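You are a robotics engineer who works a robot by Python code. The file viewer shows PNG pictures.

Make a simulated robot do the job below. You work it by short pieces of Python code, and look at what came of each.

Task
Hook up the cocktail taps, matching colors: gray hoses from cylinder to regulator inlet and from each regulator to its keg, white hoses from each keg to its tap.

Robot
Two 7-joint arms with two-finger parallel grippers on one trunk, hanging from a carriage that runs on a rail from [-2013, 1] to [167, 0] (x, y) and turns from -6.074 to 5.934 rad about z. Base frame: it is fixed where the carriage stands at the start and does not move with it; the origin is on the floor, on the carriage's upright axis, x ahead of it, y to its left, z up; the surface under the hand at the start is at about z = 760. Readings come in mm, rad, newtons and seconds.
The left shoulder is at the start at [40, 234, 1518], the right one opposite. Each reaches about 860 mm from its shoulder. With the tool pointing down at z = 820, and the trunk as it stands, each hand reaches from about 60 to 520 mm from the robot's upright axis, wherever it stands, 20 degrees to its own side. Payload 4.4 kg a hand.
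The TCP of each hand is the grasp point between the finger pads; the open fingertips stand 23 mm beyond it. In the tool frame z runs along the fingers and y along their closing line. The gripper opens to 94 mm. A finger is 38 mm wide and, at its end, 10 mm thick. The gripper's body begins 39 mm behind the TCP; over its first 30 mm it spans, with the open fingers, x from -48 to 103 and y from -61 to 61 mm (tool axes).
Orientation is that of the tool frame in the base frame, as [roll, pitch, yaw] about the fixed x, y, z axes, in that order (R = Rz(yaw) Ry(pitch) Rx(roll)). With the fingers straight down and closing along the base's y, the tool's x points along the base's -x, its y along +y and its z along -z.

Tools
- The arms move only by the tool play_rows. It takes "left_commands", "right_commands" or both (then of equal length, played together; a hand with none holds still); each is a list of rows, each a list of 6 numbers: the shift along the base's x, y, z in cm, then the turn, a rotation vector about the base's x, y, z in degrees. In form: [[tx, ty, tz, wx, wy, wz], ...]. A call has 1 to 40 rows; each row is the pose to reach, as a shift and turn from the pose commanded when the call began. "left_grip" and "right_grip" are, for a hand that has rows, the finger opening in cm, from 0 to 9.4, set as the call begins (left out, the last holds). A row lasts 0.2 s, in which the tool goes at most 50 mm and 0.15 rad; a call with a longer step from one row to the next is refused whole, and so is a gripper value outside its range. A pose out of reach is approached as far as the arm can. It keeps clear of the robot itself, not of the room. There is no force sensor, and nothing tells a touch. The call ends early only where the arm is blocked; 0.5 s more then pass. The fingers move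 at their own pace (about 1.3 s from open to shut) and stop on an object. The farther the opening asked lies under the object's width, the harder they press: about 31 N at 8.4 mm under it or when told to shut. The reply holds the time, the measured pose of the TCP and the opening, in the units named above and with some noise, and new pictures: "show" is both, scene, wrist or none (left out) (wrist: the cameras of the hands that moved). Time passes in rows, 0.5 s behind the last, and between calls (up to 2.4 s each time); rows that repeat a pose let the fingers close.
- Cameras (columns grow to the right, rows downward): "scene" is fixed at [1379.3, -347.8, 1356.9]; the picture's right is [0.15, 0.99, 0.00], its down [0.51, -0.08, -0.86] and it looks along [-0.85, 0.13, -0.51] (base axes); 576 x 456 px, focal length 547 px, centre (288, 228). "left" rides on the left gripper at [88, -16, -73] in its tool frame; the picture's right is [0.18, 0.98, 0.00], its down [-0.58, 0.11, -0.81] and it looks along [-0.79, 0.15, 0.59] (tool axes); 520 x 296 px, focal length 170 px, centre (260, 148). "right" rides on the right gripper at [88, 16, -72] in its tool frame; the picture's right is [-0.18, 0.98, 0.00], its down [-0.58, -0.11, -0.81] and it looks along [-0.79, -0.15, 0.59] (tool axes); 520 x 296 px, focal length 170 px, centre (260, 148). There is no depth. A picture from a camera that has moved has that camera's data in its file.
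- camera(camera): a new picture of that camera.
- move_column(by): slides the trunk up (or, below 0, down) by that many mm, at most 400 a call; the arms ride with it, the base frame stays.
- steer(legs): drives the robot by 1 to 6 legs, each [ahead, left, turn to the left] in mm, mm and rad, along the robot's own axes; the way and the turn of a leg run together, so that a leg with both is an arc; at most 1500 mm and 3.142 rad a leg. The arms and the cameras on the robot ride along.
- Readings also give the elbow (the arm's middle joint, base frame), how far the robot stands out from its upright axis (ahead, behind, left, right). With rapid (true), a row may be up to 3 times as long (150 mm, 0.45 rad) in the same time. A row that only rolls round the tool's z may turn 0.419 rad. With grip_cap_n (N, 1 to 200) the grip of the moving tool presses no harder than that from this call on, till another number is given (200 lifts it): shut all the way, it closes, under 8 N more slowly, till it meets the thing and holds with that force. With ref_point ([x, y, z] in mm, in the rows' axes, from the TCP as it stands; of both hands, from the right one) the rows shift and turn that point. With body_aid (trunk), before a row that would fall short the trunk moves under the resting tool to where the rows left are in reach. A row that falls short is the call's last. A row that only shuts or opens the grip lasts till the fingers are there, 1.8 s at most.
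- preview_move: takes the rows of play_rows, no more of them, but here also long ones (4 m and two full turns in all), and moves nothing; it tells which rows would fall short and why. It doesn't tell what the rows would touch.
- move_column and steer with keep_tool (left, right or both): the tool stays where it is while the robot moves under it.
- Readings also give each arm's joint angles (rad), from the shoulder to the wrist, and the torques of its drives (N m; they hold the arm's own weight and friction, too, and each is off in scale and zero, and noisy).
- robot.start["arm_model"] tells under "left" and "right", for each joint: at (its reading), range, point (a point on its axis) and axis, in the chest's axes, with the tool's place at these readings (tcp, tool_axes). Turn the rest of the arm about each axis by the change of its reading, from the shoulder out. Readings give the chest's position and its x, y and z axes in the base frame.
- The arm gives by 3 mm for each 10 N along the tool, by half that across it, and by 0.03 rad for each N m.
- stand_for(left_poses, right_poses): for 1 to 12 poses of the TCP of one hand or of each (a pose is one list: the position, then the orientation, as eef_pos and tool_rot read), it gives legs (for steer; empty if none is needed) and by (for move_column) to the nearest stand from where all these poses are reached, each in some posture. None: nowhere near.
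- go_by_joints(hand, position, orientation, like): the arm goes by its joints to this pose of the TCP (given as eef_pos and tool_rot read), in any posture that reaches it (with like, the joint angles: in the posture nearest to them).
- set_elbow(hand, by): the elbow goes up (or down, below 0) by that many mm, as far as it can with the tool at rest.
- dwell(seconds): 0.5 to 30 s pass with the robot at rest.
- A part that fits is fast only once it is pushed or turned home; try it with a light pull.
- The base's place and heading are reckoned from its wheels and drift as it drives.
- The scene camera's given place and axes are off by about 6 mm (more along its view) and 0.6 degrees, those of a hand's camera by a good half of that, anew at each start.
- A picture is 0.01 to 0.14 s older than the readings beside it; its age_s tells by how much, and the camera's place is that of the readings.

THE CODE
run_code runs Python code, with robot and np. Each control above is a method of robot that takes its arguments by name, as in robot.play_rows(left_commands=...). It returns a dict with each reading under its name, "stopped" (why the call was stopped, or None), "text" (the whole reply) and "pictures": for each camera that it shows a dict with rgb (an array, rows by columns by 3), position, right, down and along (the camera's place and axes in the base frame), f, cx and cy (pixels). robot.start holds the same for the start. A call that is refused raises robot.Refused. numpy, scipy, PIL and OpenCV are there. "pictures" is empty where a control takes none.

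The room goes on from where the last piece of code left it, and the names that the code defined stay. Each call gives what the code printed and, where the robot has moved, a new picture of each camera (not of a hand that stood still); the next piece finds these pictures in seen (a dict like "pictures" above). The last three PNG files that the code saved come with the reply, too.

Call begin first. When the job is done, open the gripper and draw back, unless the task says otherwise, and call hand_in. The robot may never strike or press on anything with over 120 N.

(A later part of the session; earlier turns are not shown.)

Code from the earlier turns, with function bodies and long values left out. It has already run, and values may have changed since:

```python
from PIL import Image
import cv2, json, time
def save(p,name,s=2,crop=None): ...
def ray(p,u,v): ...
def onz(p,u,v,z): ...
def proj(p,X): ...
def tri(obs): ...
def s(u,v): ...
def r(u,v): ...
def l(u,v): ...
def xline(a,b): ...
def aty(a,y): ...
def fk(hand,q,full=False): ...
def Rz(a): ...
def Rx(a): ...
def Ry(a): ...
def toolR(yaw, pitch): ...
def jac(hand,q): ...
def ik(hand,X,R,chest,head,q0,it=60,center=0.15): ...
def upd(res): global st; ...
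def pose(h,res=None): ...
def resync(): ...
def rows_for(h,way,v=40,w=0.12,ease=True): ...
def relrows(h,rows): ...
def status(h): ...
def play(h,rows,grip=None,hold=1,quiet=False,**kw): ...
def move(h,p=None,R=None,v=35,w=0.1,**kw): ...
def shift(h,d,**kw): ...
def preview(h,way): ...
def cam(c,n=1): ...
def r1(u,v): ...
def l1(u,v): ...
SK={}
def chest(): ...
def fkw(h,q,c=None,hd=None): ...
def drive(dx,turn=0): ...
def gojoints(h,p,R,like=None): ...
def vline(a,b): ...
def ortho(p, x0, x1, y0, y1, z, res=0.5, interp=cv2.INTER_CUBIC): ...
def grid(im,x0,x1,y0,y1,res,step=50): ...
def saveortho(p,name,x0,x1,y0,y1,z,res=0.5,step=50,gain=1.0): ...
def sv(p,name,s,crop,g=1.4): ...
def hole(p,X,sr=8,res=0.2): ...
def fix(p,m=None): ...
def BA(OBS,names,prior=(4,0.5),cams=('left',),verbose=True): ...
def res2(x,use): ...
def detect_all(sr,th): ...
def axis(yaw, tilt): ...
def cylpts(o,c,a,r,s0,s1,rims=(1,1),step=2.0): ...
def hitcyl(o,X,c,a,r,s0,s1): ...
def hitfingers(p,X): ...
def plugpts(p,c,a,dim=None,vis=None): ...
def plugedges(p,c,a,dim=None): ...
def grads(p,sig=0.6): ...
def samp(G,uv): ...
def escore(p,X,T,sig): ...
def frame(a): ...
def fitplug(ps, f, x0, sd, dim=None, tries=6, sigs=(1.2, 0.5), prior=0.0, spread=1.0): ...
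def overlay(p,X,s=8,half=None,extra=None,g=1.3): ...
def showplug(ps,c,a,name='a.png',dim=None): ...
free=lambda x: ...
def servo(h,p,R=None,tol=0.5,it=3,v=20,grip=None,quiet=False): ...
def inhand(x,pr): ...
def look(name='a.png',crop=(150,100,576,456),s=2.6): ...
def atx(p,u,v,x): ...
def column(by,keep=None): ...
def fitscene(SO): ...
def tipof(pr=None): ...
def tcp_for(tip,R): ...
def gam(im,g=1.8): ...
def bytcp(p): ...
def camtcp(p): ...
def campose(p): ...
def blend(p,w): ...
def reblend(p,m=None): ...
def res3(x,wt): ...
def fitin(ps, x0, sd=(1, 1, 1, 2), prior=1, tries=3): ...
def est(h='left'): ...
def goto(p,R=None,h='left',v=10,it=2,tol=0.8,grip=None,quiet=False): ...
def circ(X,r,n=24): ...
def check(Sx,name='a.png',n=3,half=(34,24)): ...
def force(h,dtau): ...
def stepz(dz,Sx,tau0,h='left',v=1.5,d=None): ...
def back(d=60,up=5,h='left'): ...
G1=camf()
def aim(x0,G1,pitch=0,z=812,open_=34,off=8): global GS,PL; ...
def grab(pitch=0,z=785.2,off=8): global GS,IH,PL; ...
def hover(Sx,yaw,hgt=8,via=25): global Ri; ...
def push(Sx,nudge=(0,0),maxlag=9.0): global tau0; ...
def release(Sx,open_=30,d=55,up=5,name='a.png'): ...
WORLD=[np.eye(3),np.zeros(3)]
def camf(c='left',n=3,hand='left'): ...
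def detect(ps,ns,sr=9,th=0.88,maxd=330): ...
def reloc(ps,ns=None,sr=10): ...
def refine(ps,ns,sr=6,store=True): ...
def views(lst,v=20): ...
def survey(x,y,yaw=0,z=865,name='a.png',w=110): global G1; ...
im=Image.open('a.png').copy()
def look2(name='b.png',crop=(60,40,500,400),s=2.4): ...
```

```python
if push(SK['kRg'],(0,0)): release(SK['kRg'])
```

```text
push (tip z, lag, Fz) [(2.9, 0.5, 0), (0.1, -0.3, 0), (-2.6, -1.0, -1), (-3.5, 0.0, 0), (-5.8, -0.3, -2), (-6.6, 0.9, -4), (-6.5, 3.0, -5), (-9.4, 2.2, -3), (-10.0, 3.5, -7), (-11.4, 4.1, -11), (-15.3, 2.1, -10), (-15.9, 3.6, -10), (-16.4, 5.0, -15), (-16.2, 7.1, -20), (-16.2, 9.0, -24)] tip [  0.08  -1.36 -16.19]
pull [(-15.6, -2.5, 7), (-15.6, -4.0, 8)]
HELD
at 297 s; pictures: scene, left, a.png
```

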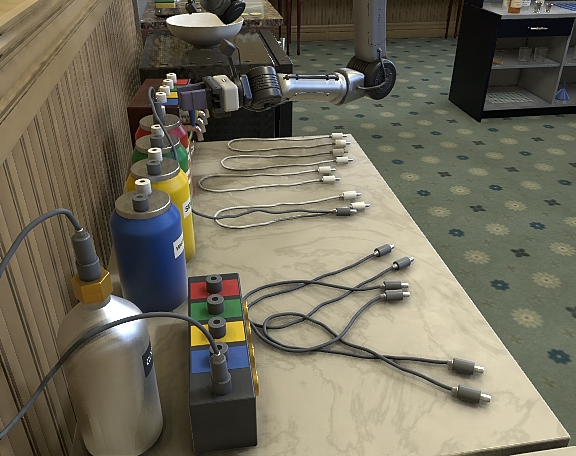

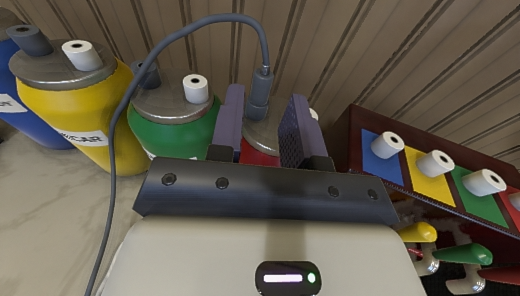

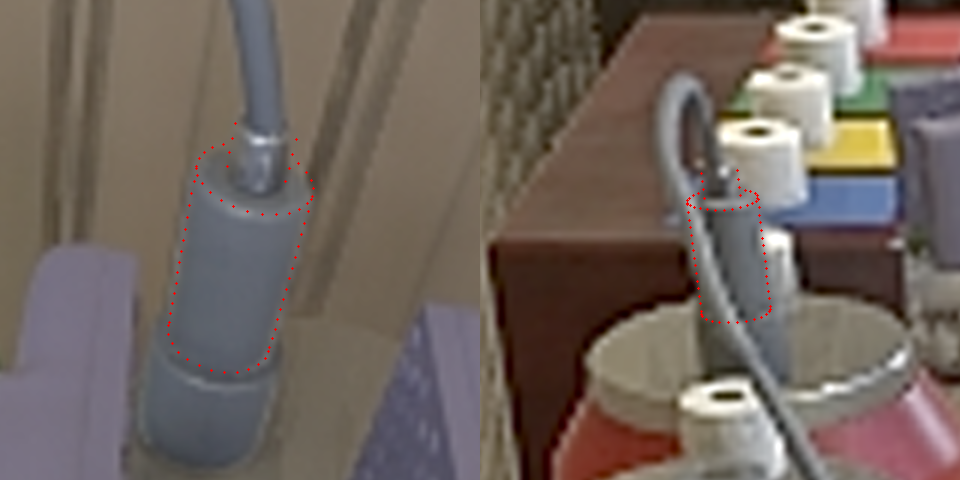

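```python
move('left',[260,-270,1020],toolR(10,75),v=15,quiet=True)
move('left',[350,-130,950],toolR(5,45),v=18,quiet=True)
Bs=camf('scene');X=onz(Bs,343,211,769);print(X)
survey(X[0],X[1]-12,0)
```

```text
[352.46 -52.28 769.  ]
[-0.723, 0.272, 0.585, 1.957, 1.079, -0.958, 2.248]
at 304 s; pictures: scene, left, a.png
```

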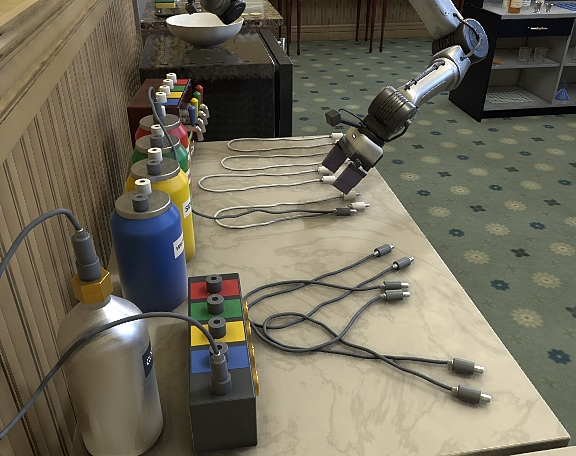

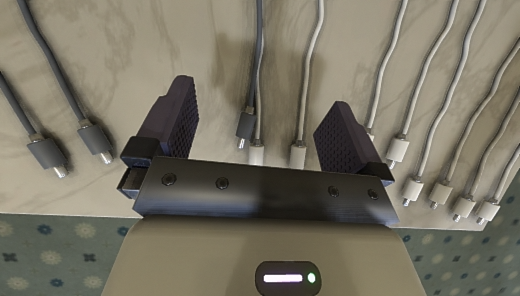

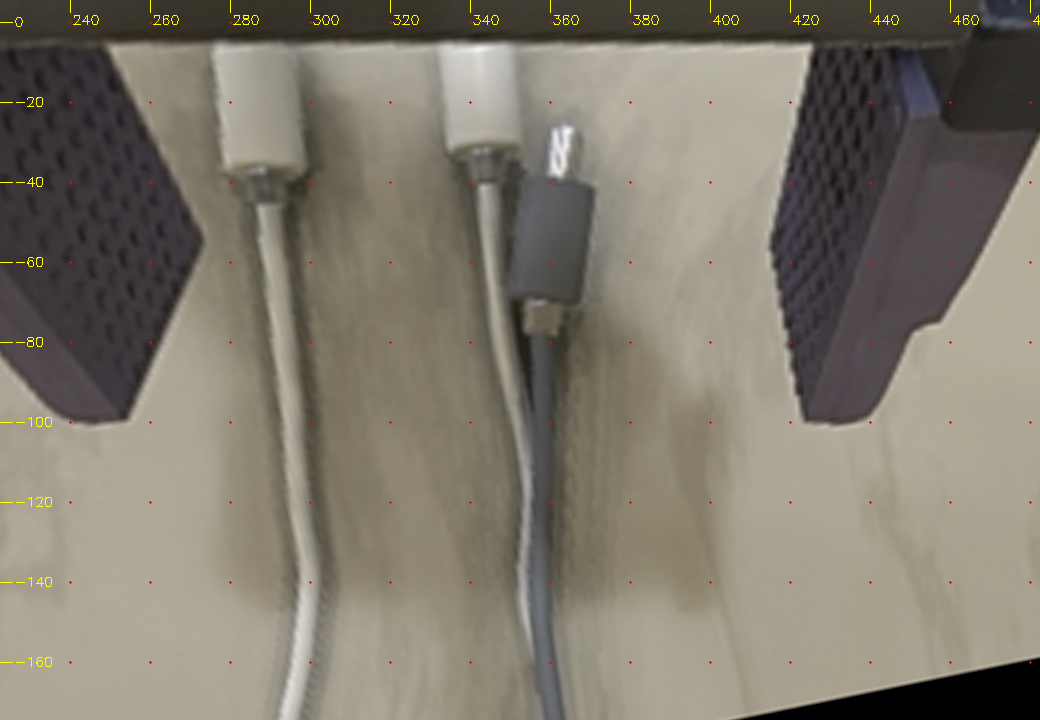

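```python
aim([360.5,-54.5,769.3,-7,0],G1)
g=PL[:3]-11*axis(PL[3],0);g[2]=796.5
goto(g,toolR(PL[3],0),v=4)
shift('left',[38,0,0],v=3,hold=4)
G2=camf();sv(G2,'c.png',4,(140,0,400,180));saveortho(G2,'a.png',320,440,-110,0,769,0.25,20,1.3)
```

```text
plug [360.6  -56.07 771.22  -7.74   5.39] -4.61 q [-0.543, 0.463, 0.304, 1.847, 0.55, -1.415, 2.578]
goto left at [359.04 -67.05 795.97] miss [-0.08 -0.08 -0.53] rot [ 0.07 -0.13 -0.06] grip 34.2 q [-0.518, 0.449, 0.283, 1.799, 0.531, -1.388, 2.567]
left at [395.8 -67.4 797.9] err [-0.62  0.83  2.25] rot err [ 0.11 -0.05 -0.12] grip 34.2 q [-0.483, 0.506, 0.311, 1.717, 0.593, -1.374, 2.519] elb [229.3, 203.4, 1047.9] chest z 1348.5
at 312 s; pictures: scene, left, b.png, c.png, a.png
```

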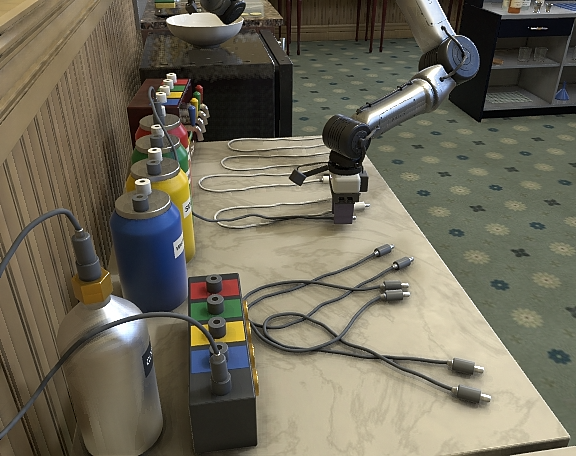

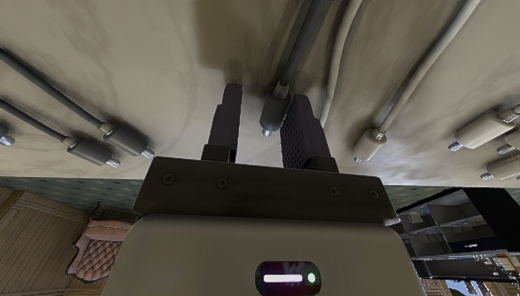

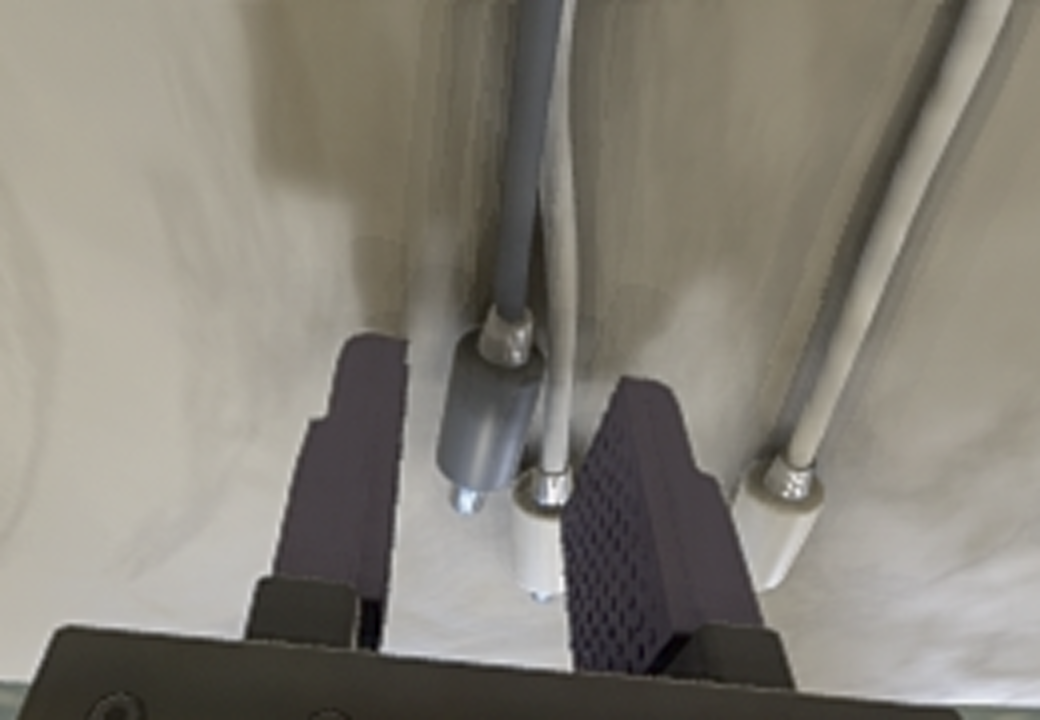

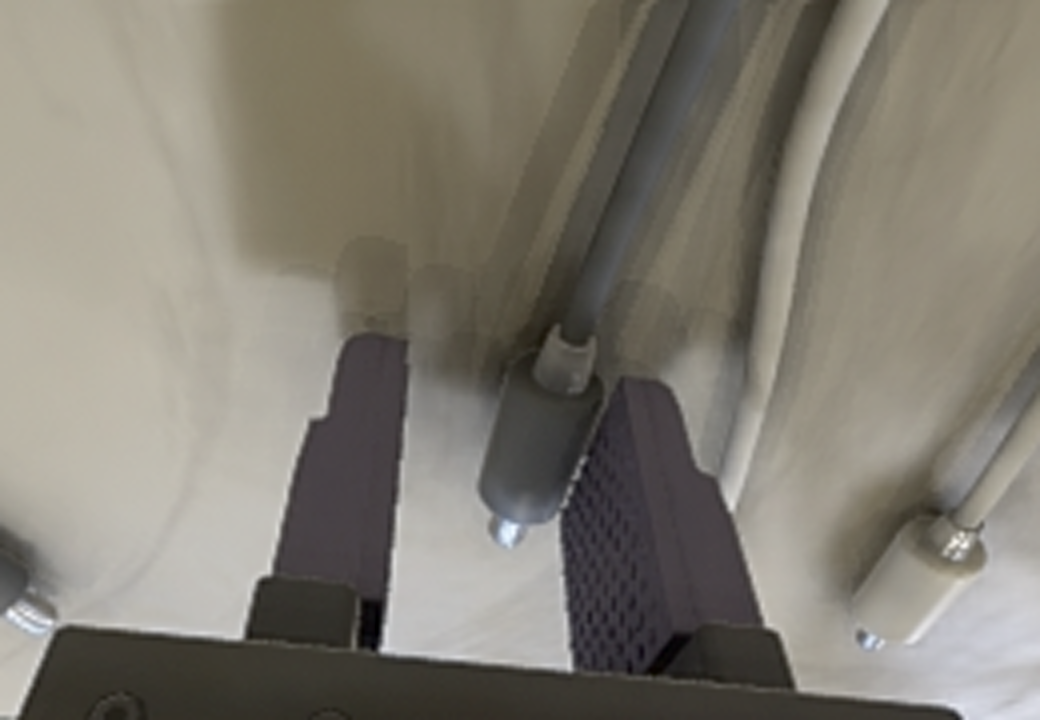

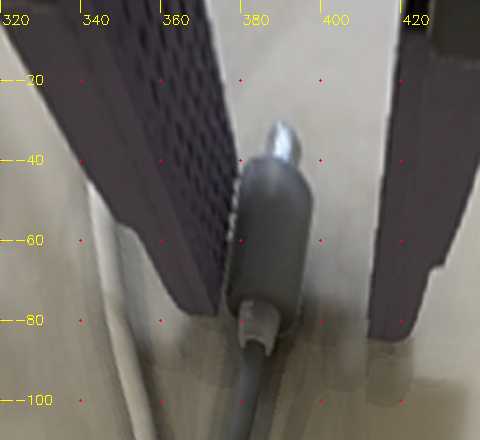

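```python
shift('left',[-7,0,0],v=2,hold=4,quiet=True)
G3=camf();GS=[G3]
PL,v=fitplug(GS,free,[386,-59,770,-7,2],[2,2,0.5,3,2],prior=1,tries=4);print(PL,v);showplug(GS,*free(PL),name='b.png')
if abs(PL[0]-386)<5 and v<-3.5: grab(off=9)
```

```text
[386.48 -62.96 769.48  -7.77   3.2 ] -4.519920795726618
at [385.6  -72.   785.91] plug before closing, tool frame [-7.18 -0.53 14.02] tilt 4.3 skew 0.7
grip 17.4
IH [-7.23 -0.41 13.86  3.5 ] -4.02
at 320 s; pictures: scene, left, b.png, a.png
```

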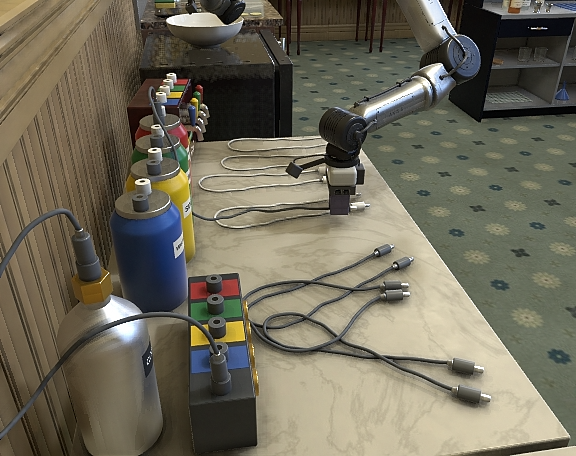

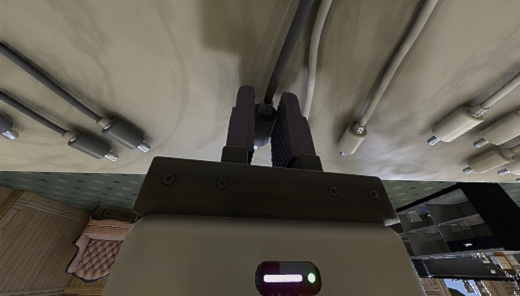

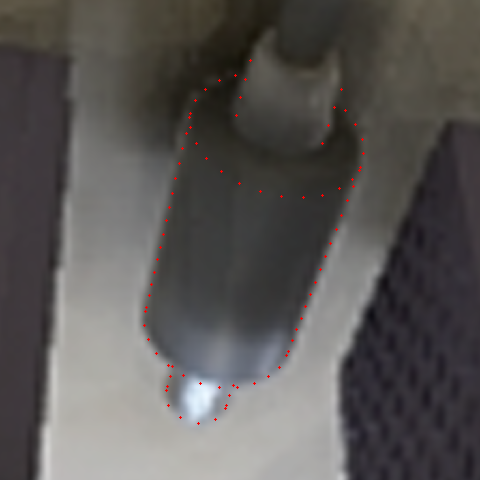

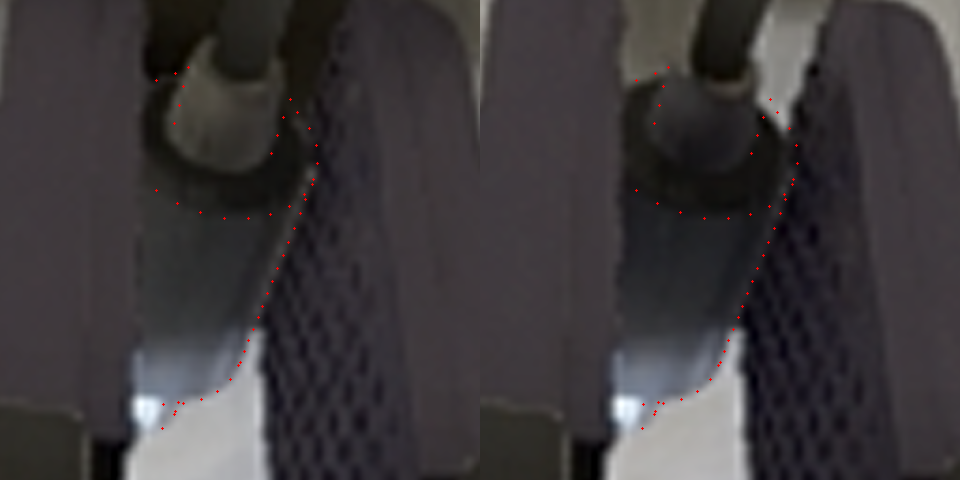

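```python
move('left',[395,-120,900],toolR(-5,25),v=14,quiet=True)
move('left',[400,-230,960],toolR(-5,70),v=14,quiet=True)
drive(250)
look2('a.png')
ps=views([([665,-285,950],-5,80),([680,-300,935],-10,86)],v=10)
reloc(ps)
look2('b.png')
```

```text
robot [100.4, 0.7, -1.276] chest (array([  99.6,   -0.9, 1349.4]), np.float64(-1.2781422722215008)) out [450.0, 119.0, 580.0, 551.0]
reloc 9 obs; shift [-0.71  1.3 ] deg -0.3 res [('rR', [-0.4, -0.9]), ('rG', [-0.5, -0.6]), ('rY', [0.1, -0.4]), ('rB', [-0.7, 0.2]), ('kYg', [5.0, 1.1]), ('rG', [-0.3, -0.3]), ('rY', [0.3, 0.0]), ('rB', [-0.3, 0.7]), ('kYg', [5.0, 1.3])]
at 330 s; pictures: scene, right, left, a.png, b.png
```

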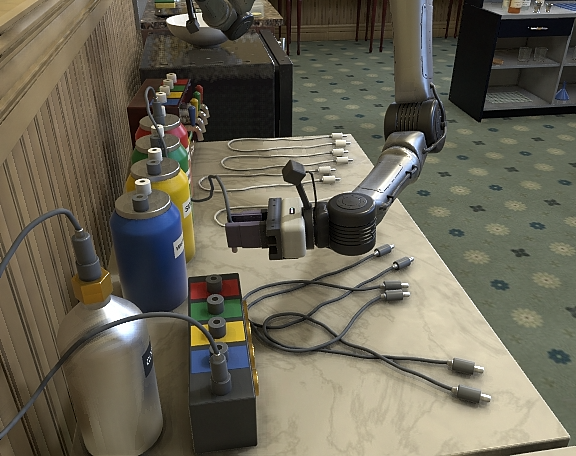

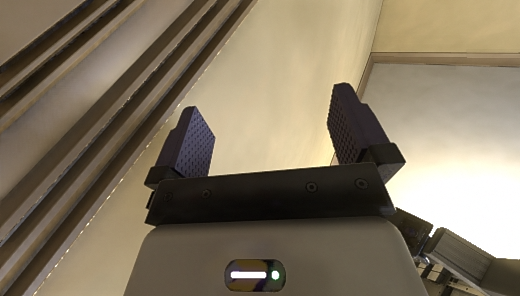

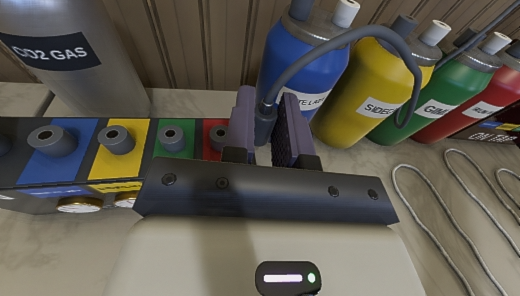

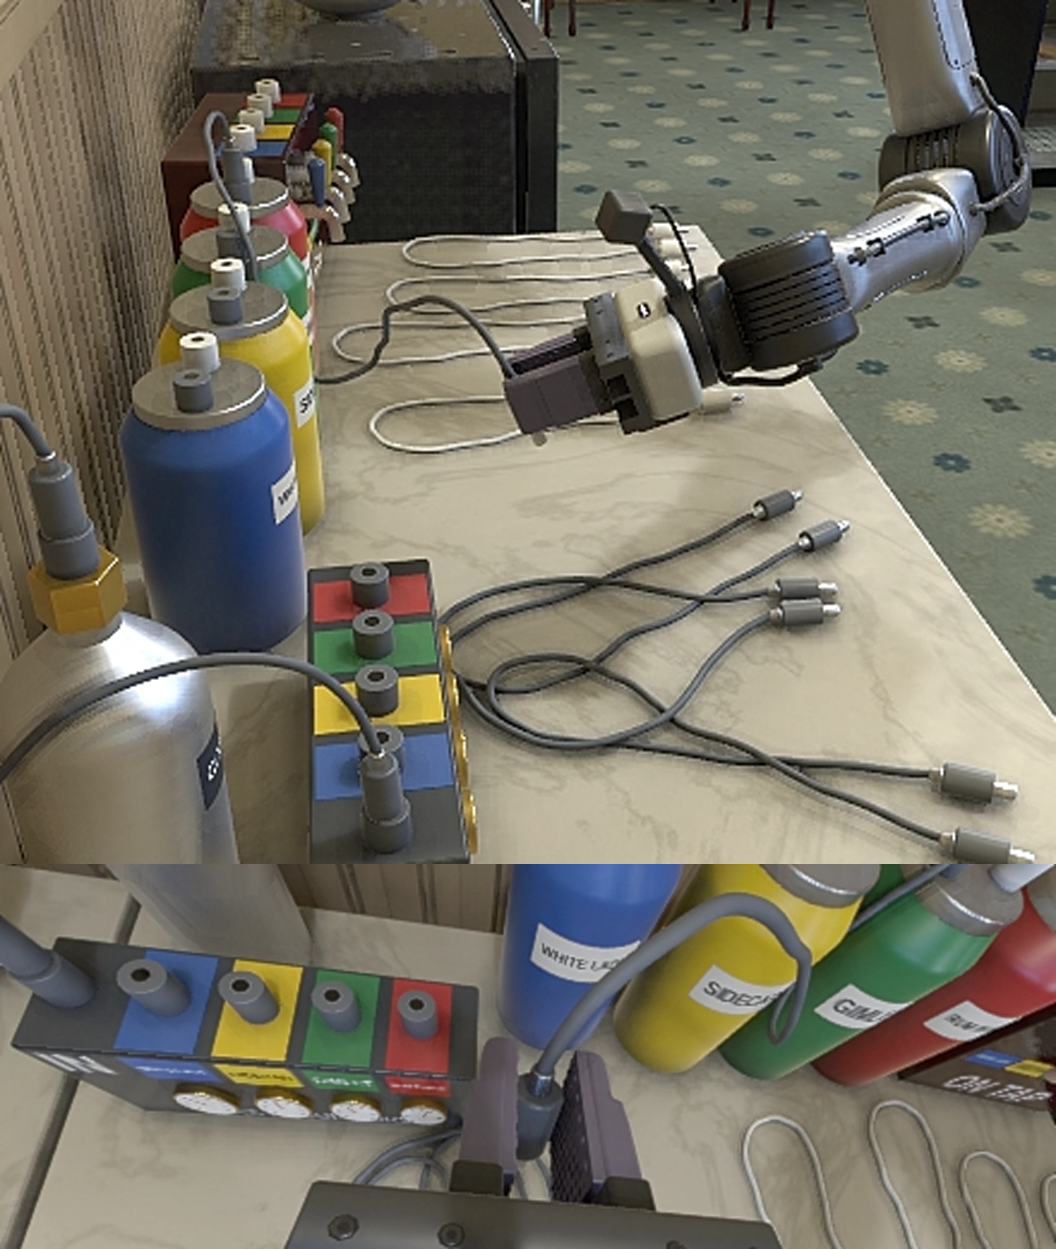

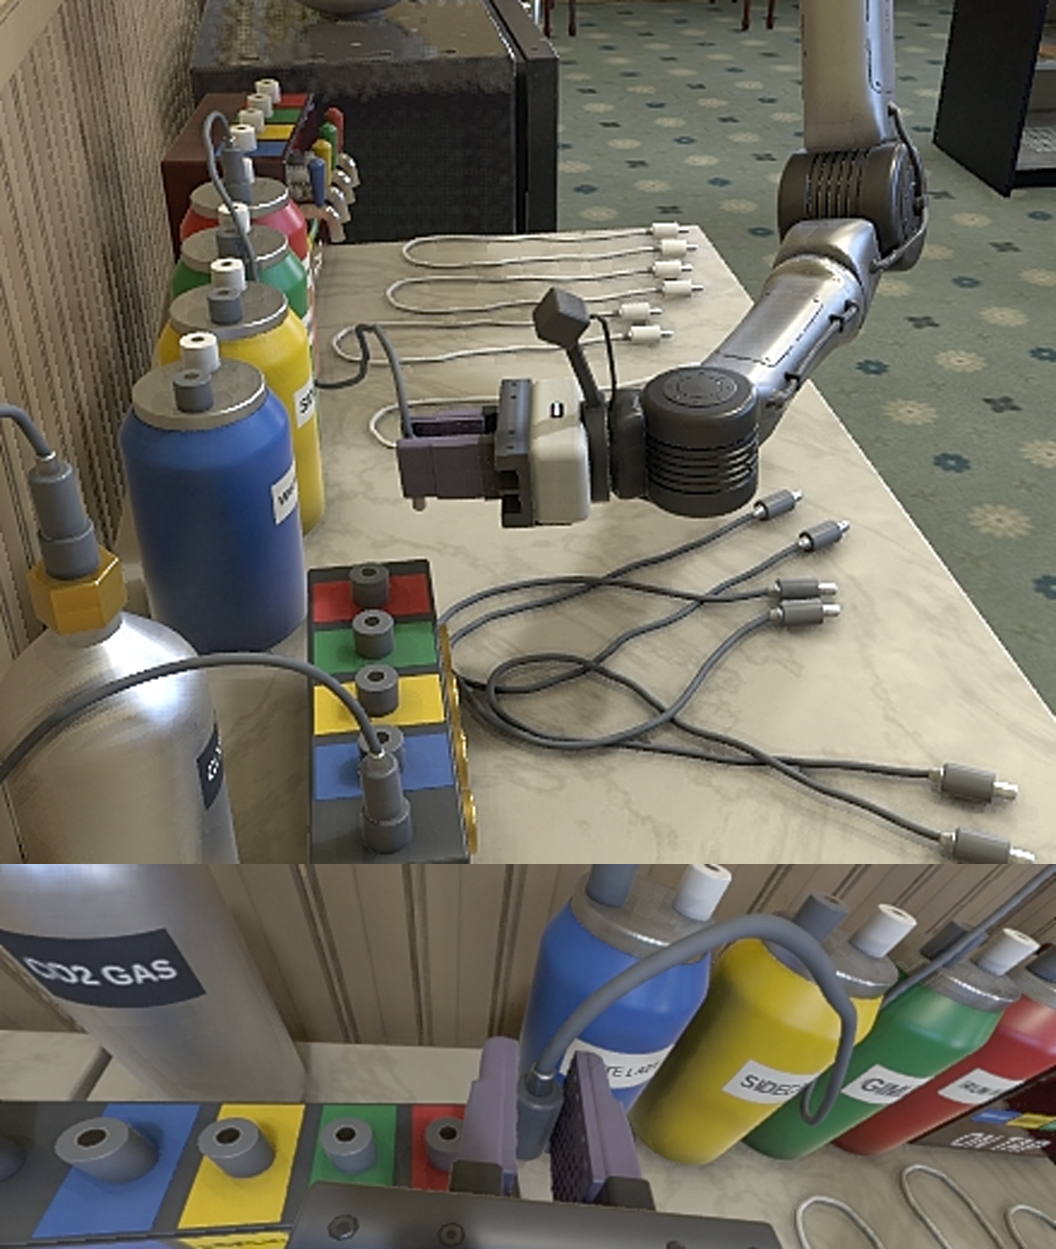

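```python
_detect=detect
def detect(ps,ns,sr=9,th=0.88,maxd=330):
    return [o for o in _detect(ps,ns,sr,th,maxd) if (o[0]['position'][2]-o[2][2])/o[3]>0.55]
WORLD[:]=[np.eye(3),np.zeros(3)]
reloc(ps,['rR','rG','rY','rB'])
A,B=hover(SK['rR'],-8,hgt=10,via=22)
```

```text
reloc 7 obs; shift [-0.89  0.77] deg 0.08 res [('rR', [-0.1, -0.1]), ('rG', [-0.3, -0.2]), ('rY', [0.3, -0.3]), ('rB', [-0.5, -0.0]), ('rG', [-0.1, 0.2]), ('rY', [0.6, 0.1]), ('rB', [-0.1, 0.5])]
goto left at [ 706.84 -335.62  917.78] miss [ 0.32 -0.09  0.62] rot [ 0.09 -0.03 -0.03] grip 17.4 q [0.087, 0.283, 0.588, 1.216, 1.749, -1.073, 1.468]
tip-socket (model) [ 0.33 -0.03 10.6 ] axis [ 0.  0. -1.]
at 335 s; pictures: scene, left, a.png
```

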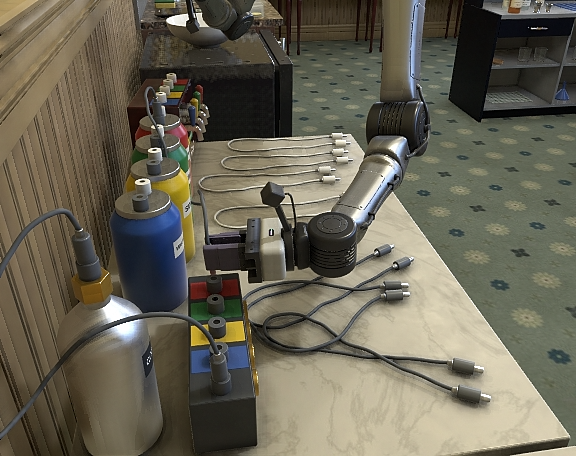

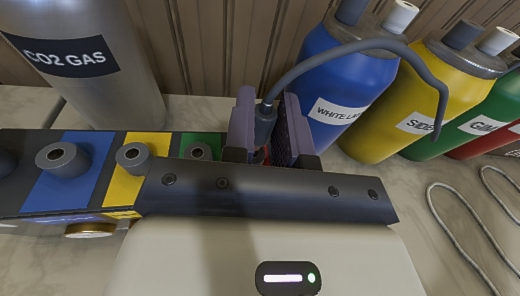

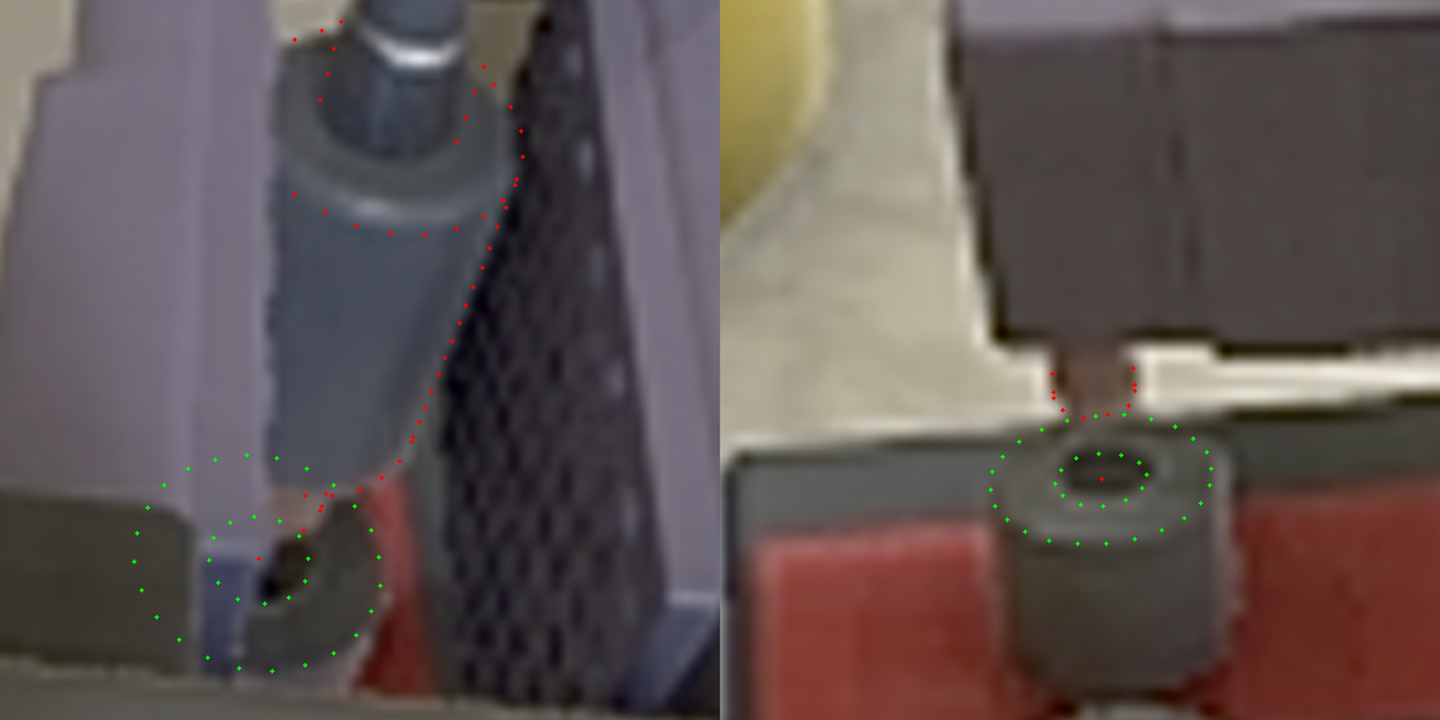

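```python
if push(SK['rR'],(-0.5,0.5)): release(SK['rR'])
```

```text
push (tip z, lag, Fz) [(-1.1, -2.0, -1), (-0.9, 0.2, -1), (-2.8, 0.3, -3), (-4.3, 0.8, -3), (-5.7, 1.5, -8), (-6.8, 2.3, -10), (-7.6, 3.4, -13), (-9.1, 3.9, -12), (-11.1, 4.0, -14), (-11.3, 5.7, -16), (-11.3, 7.7, -21), (-11.4, 9.5, -27)] tip [  0.66  -0.02 -11.4 ]
pull [(-10.9, -2.8, 8), (-11.3, -4.6, 10)]
HELD
at 350 s; pictures: scene, left, a.png
```

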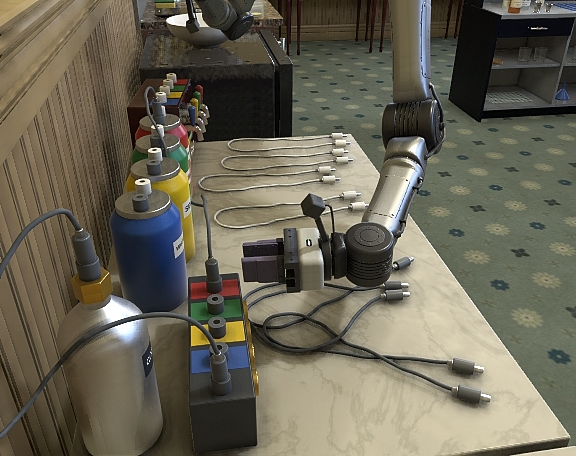

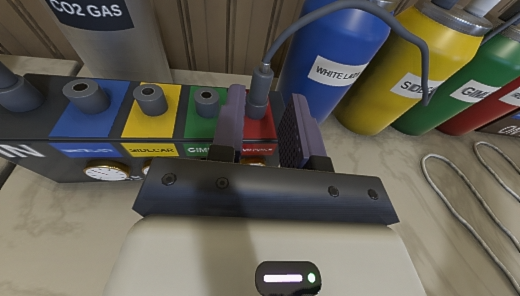

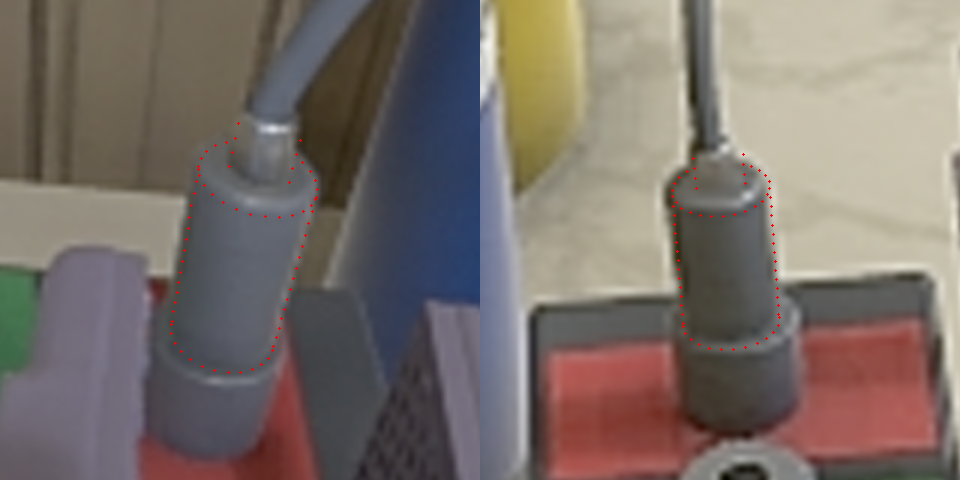

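```python
move('left',[700,-220,1000],toolR(0,70),v=15,quiet=True)
move('left',[620,-260,1090],toolR(0,65),v=20,grip=94,quiet=True)
drive(-160)
ps=views([([470,-370,1080],0,62),([380,-385,1070],10,65),([345,-375,1075],0,75)])
reloc(ps,['kBg','kBw','kYg','kYw','kGg','kGw','kRw'])
refine(ps,['kGg'],4,store=False)
save(np.vstack([gam(p['rgb'][:190],1.3) for p in ps]),'a.png',2.2)
```

```text
robot [-59.1, -5.6, -1.28] chest (array([ -59.7,    0.7, 1349.8]), np.float64(-1.2820022592526104)) out [450.0, 105.0, 522.0, 552.0]
reloc 10 obs; shift [-0.75  0.33] deg -0.0 res [('kBg', [0.5, -0.3]), ('kYg', [0.3, -0.3]), ('kYw', [0.1, -0.4]), ('kBg', [-0.7, 0.1]), ('kBw', [-1.0, -0.1]), ('kYw', [-0.6, 0.0]), ('kRw', [0.6, 0.0]), ('kBw', [0.3, 0.3]), ('kYg', [0.6, 0.5]), ('kGw', [-0.2, 0.2])]
kGg not seen
at 361 s; pictures: scene, right, left, a.png
```

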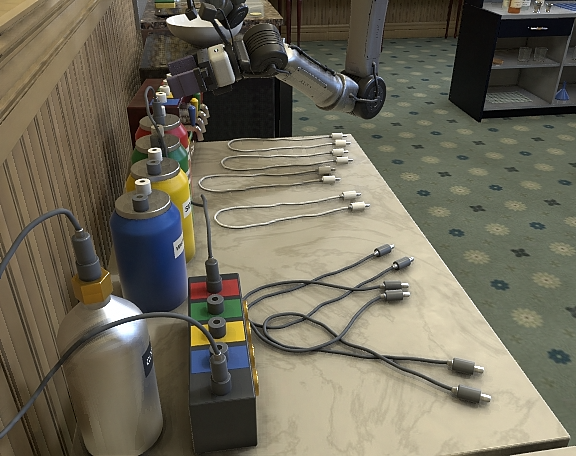

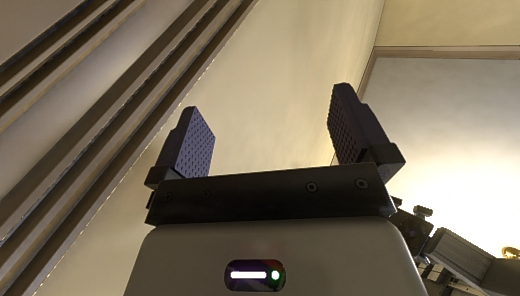

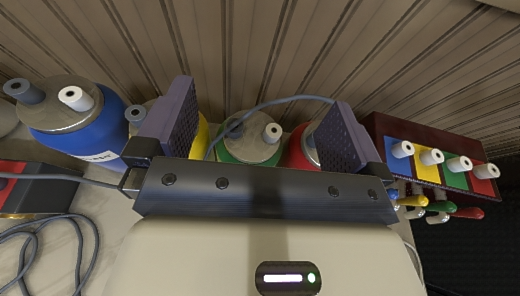

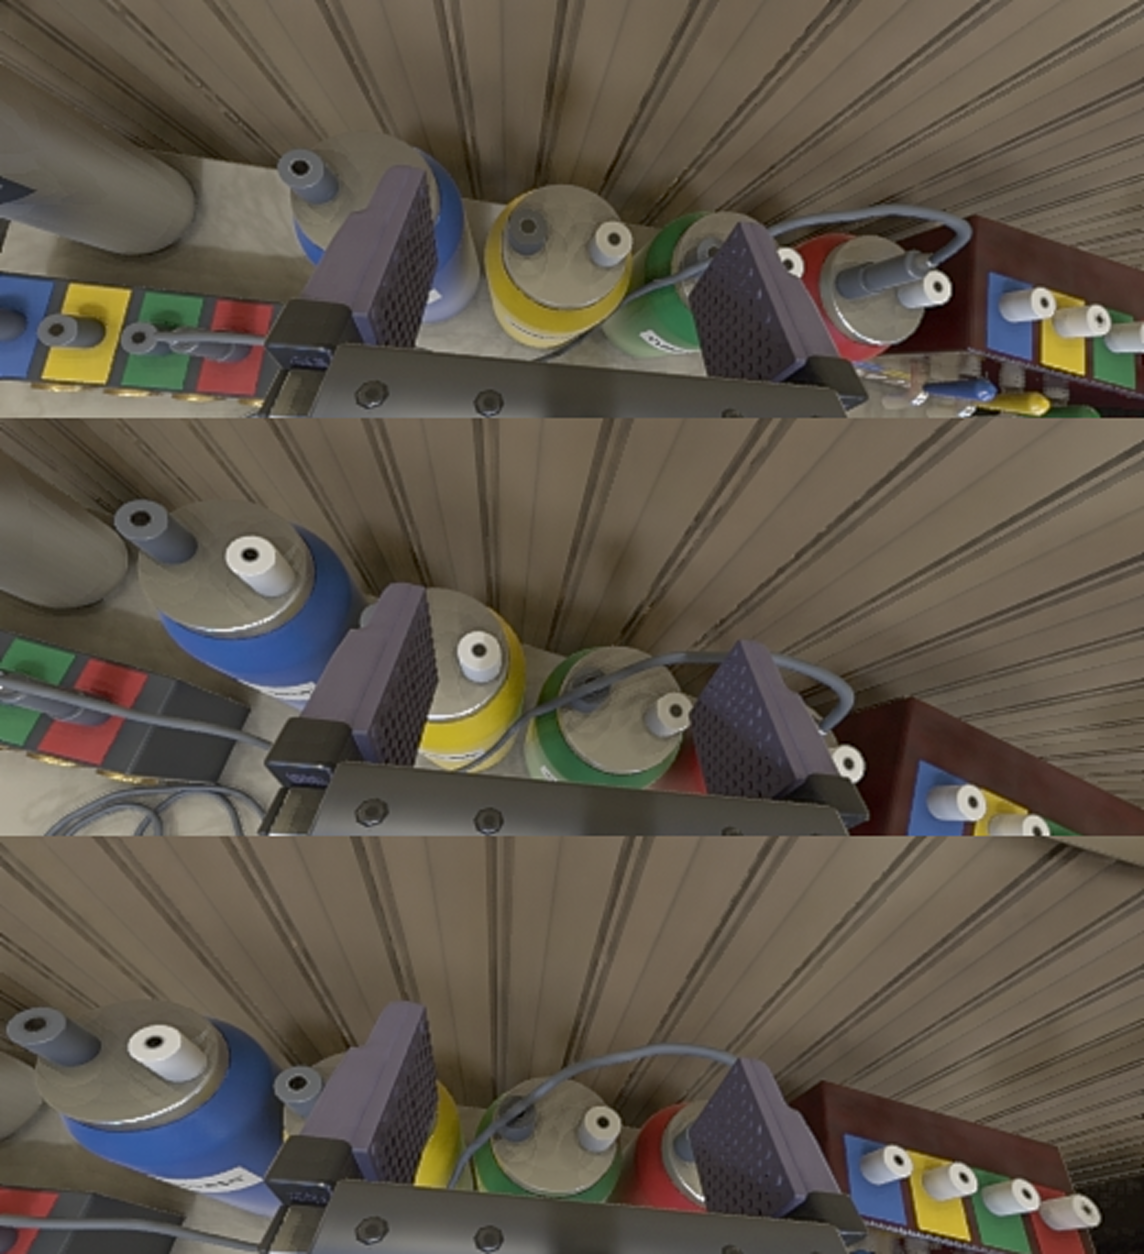

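```python
move('left',[352,-370,1003],toolR(0,70),v=12,grip=4,hold=5,quiet=True)
look2('a.png')
move('left',[352,-455,1003],v=4,hold=3)
look2('b.png')
move('left',[352,-375,1008],v=6,hold=3,quiet=True)
look2('c.png')
```

```text
left at [ 350.8 -454.  1001.7] err [-1.2  1.  -1.3] rot err [ 0.27 -0.27 -0.2 ] grip 3.9 q [0.086, -0.058, 0.265, 1.847, 0.632, -0.897, 2.417] elb [182.3, -36.6, 976.1] chest z 1349.3
at 372 s; pictures: scene, left, a.png, b.png, c.png
```

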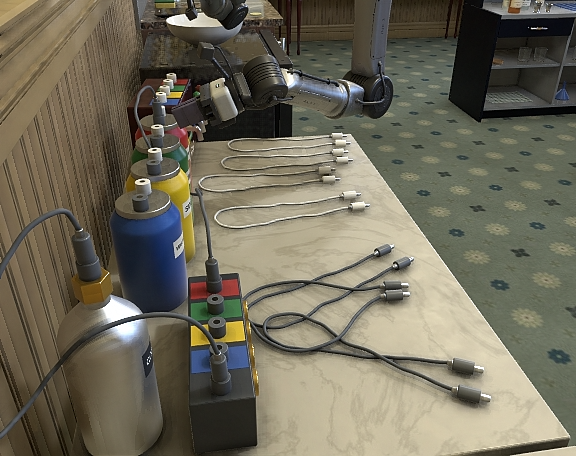

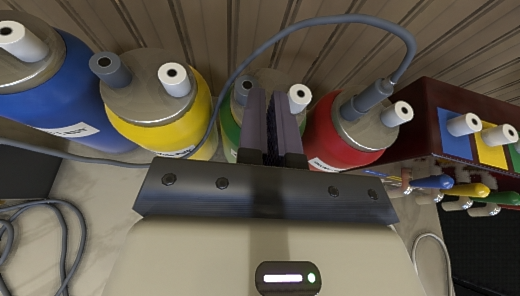

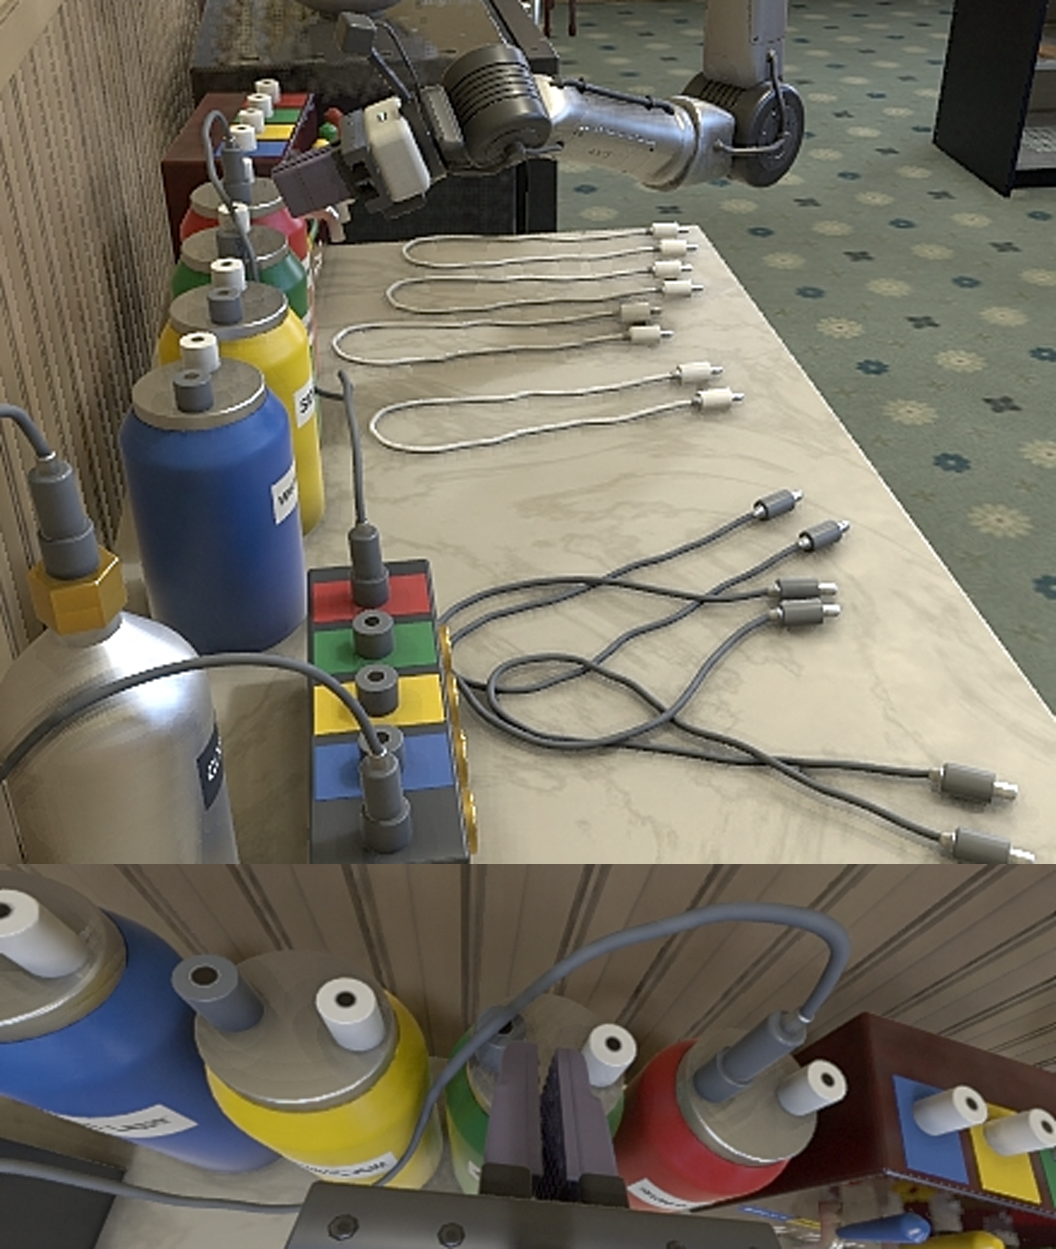

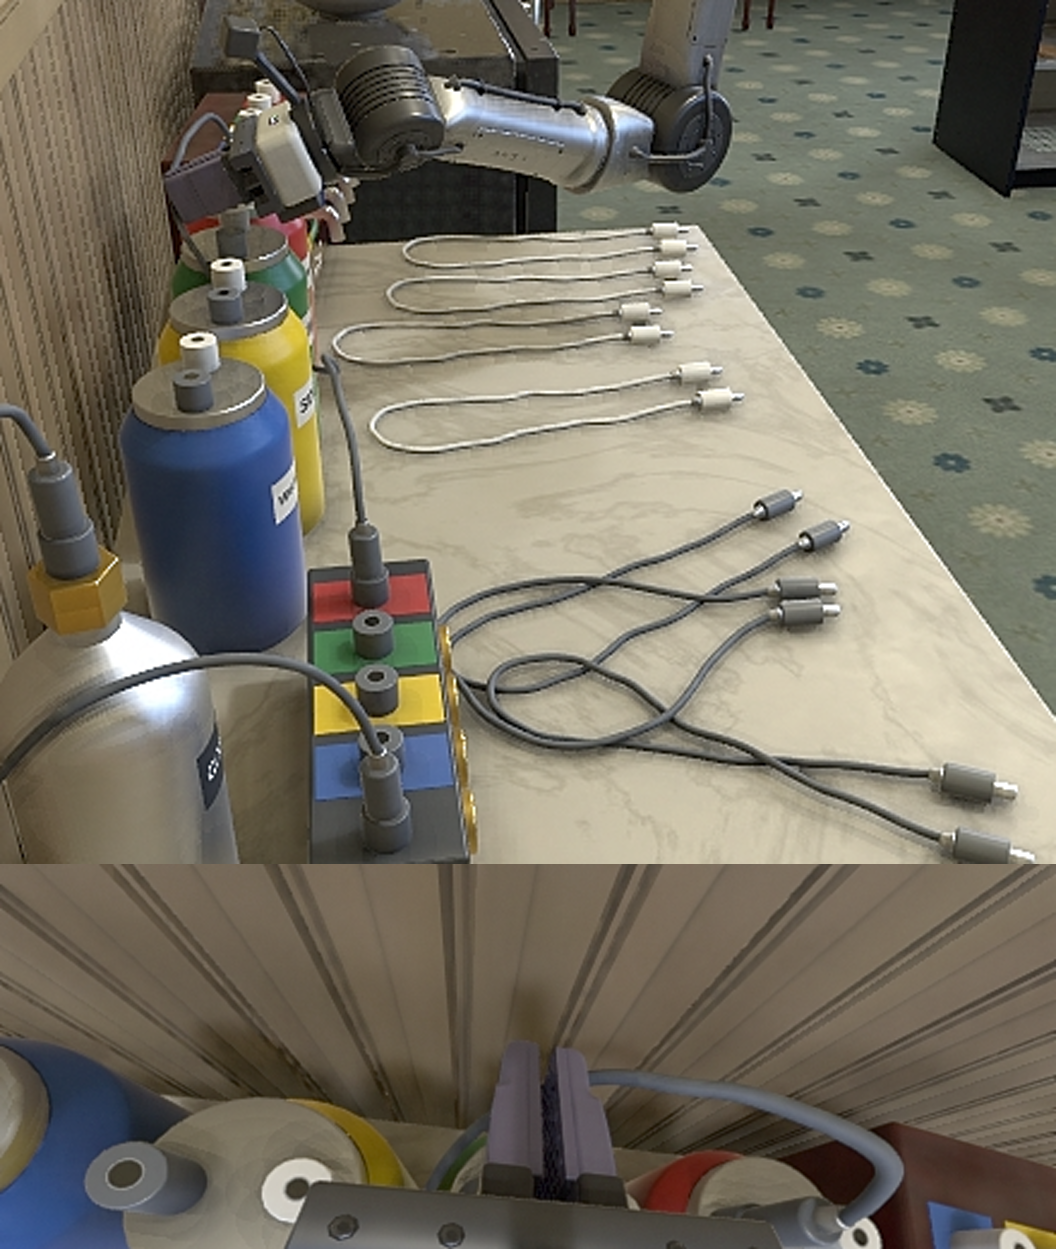

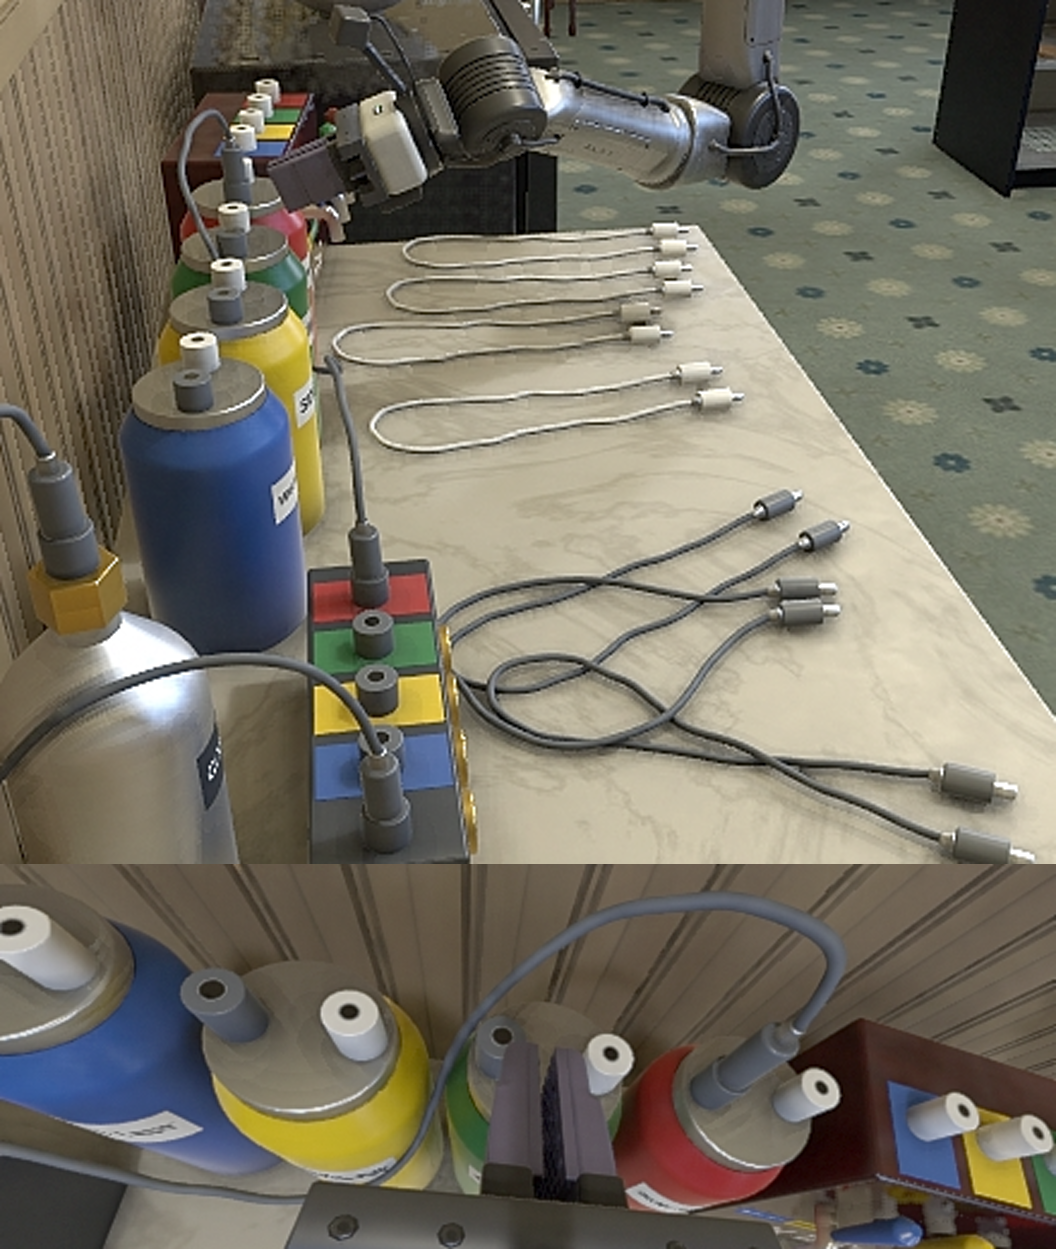

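```python
A=camf();refine([A],['kGw','kGg'],4,store=False)
move('left',[420,-250,1030],toolR(0,65),v=18,quiet=True)
move('left',[640,-100,950],toolR(0,45),v=22,quiet=True)
survey(655,-60,0,z=875)
move('left',[690,-190,890],toolR(0,38),v=18,hold=2,quiet=True);A=camf();sv(A,'b.png',3,(0,0,520,200))
```

```text
kGw 1 [ 312.41 -434.41  971.  ] moved [0.61 1.01] spread [0. 0.]
kGg not seen
[-0.37, 0.574, 0.771, 1.318, 1.288, -1.189, 1.911]
at 381 s; pictures: scene, left, a.png, b.png
```

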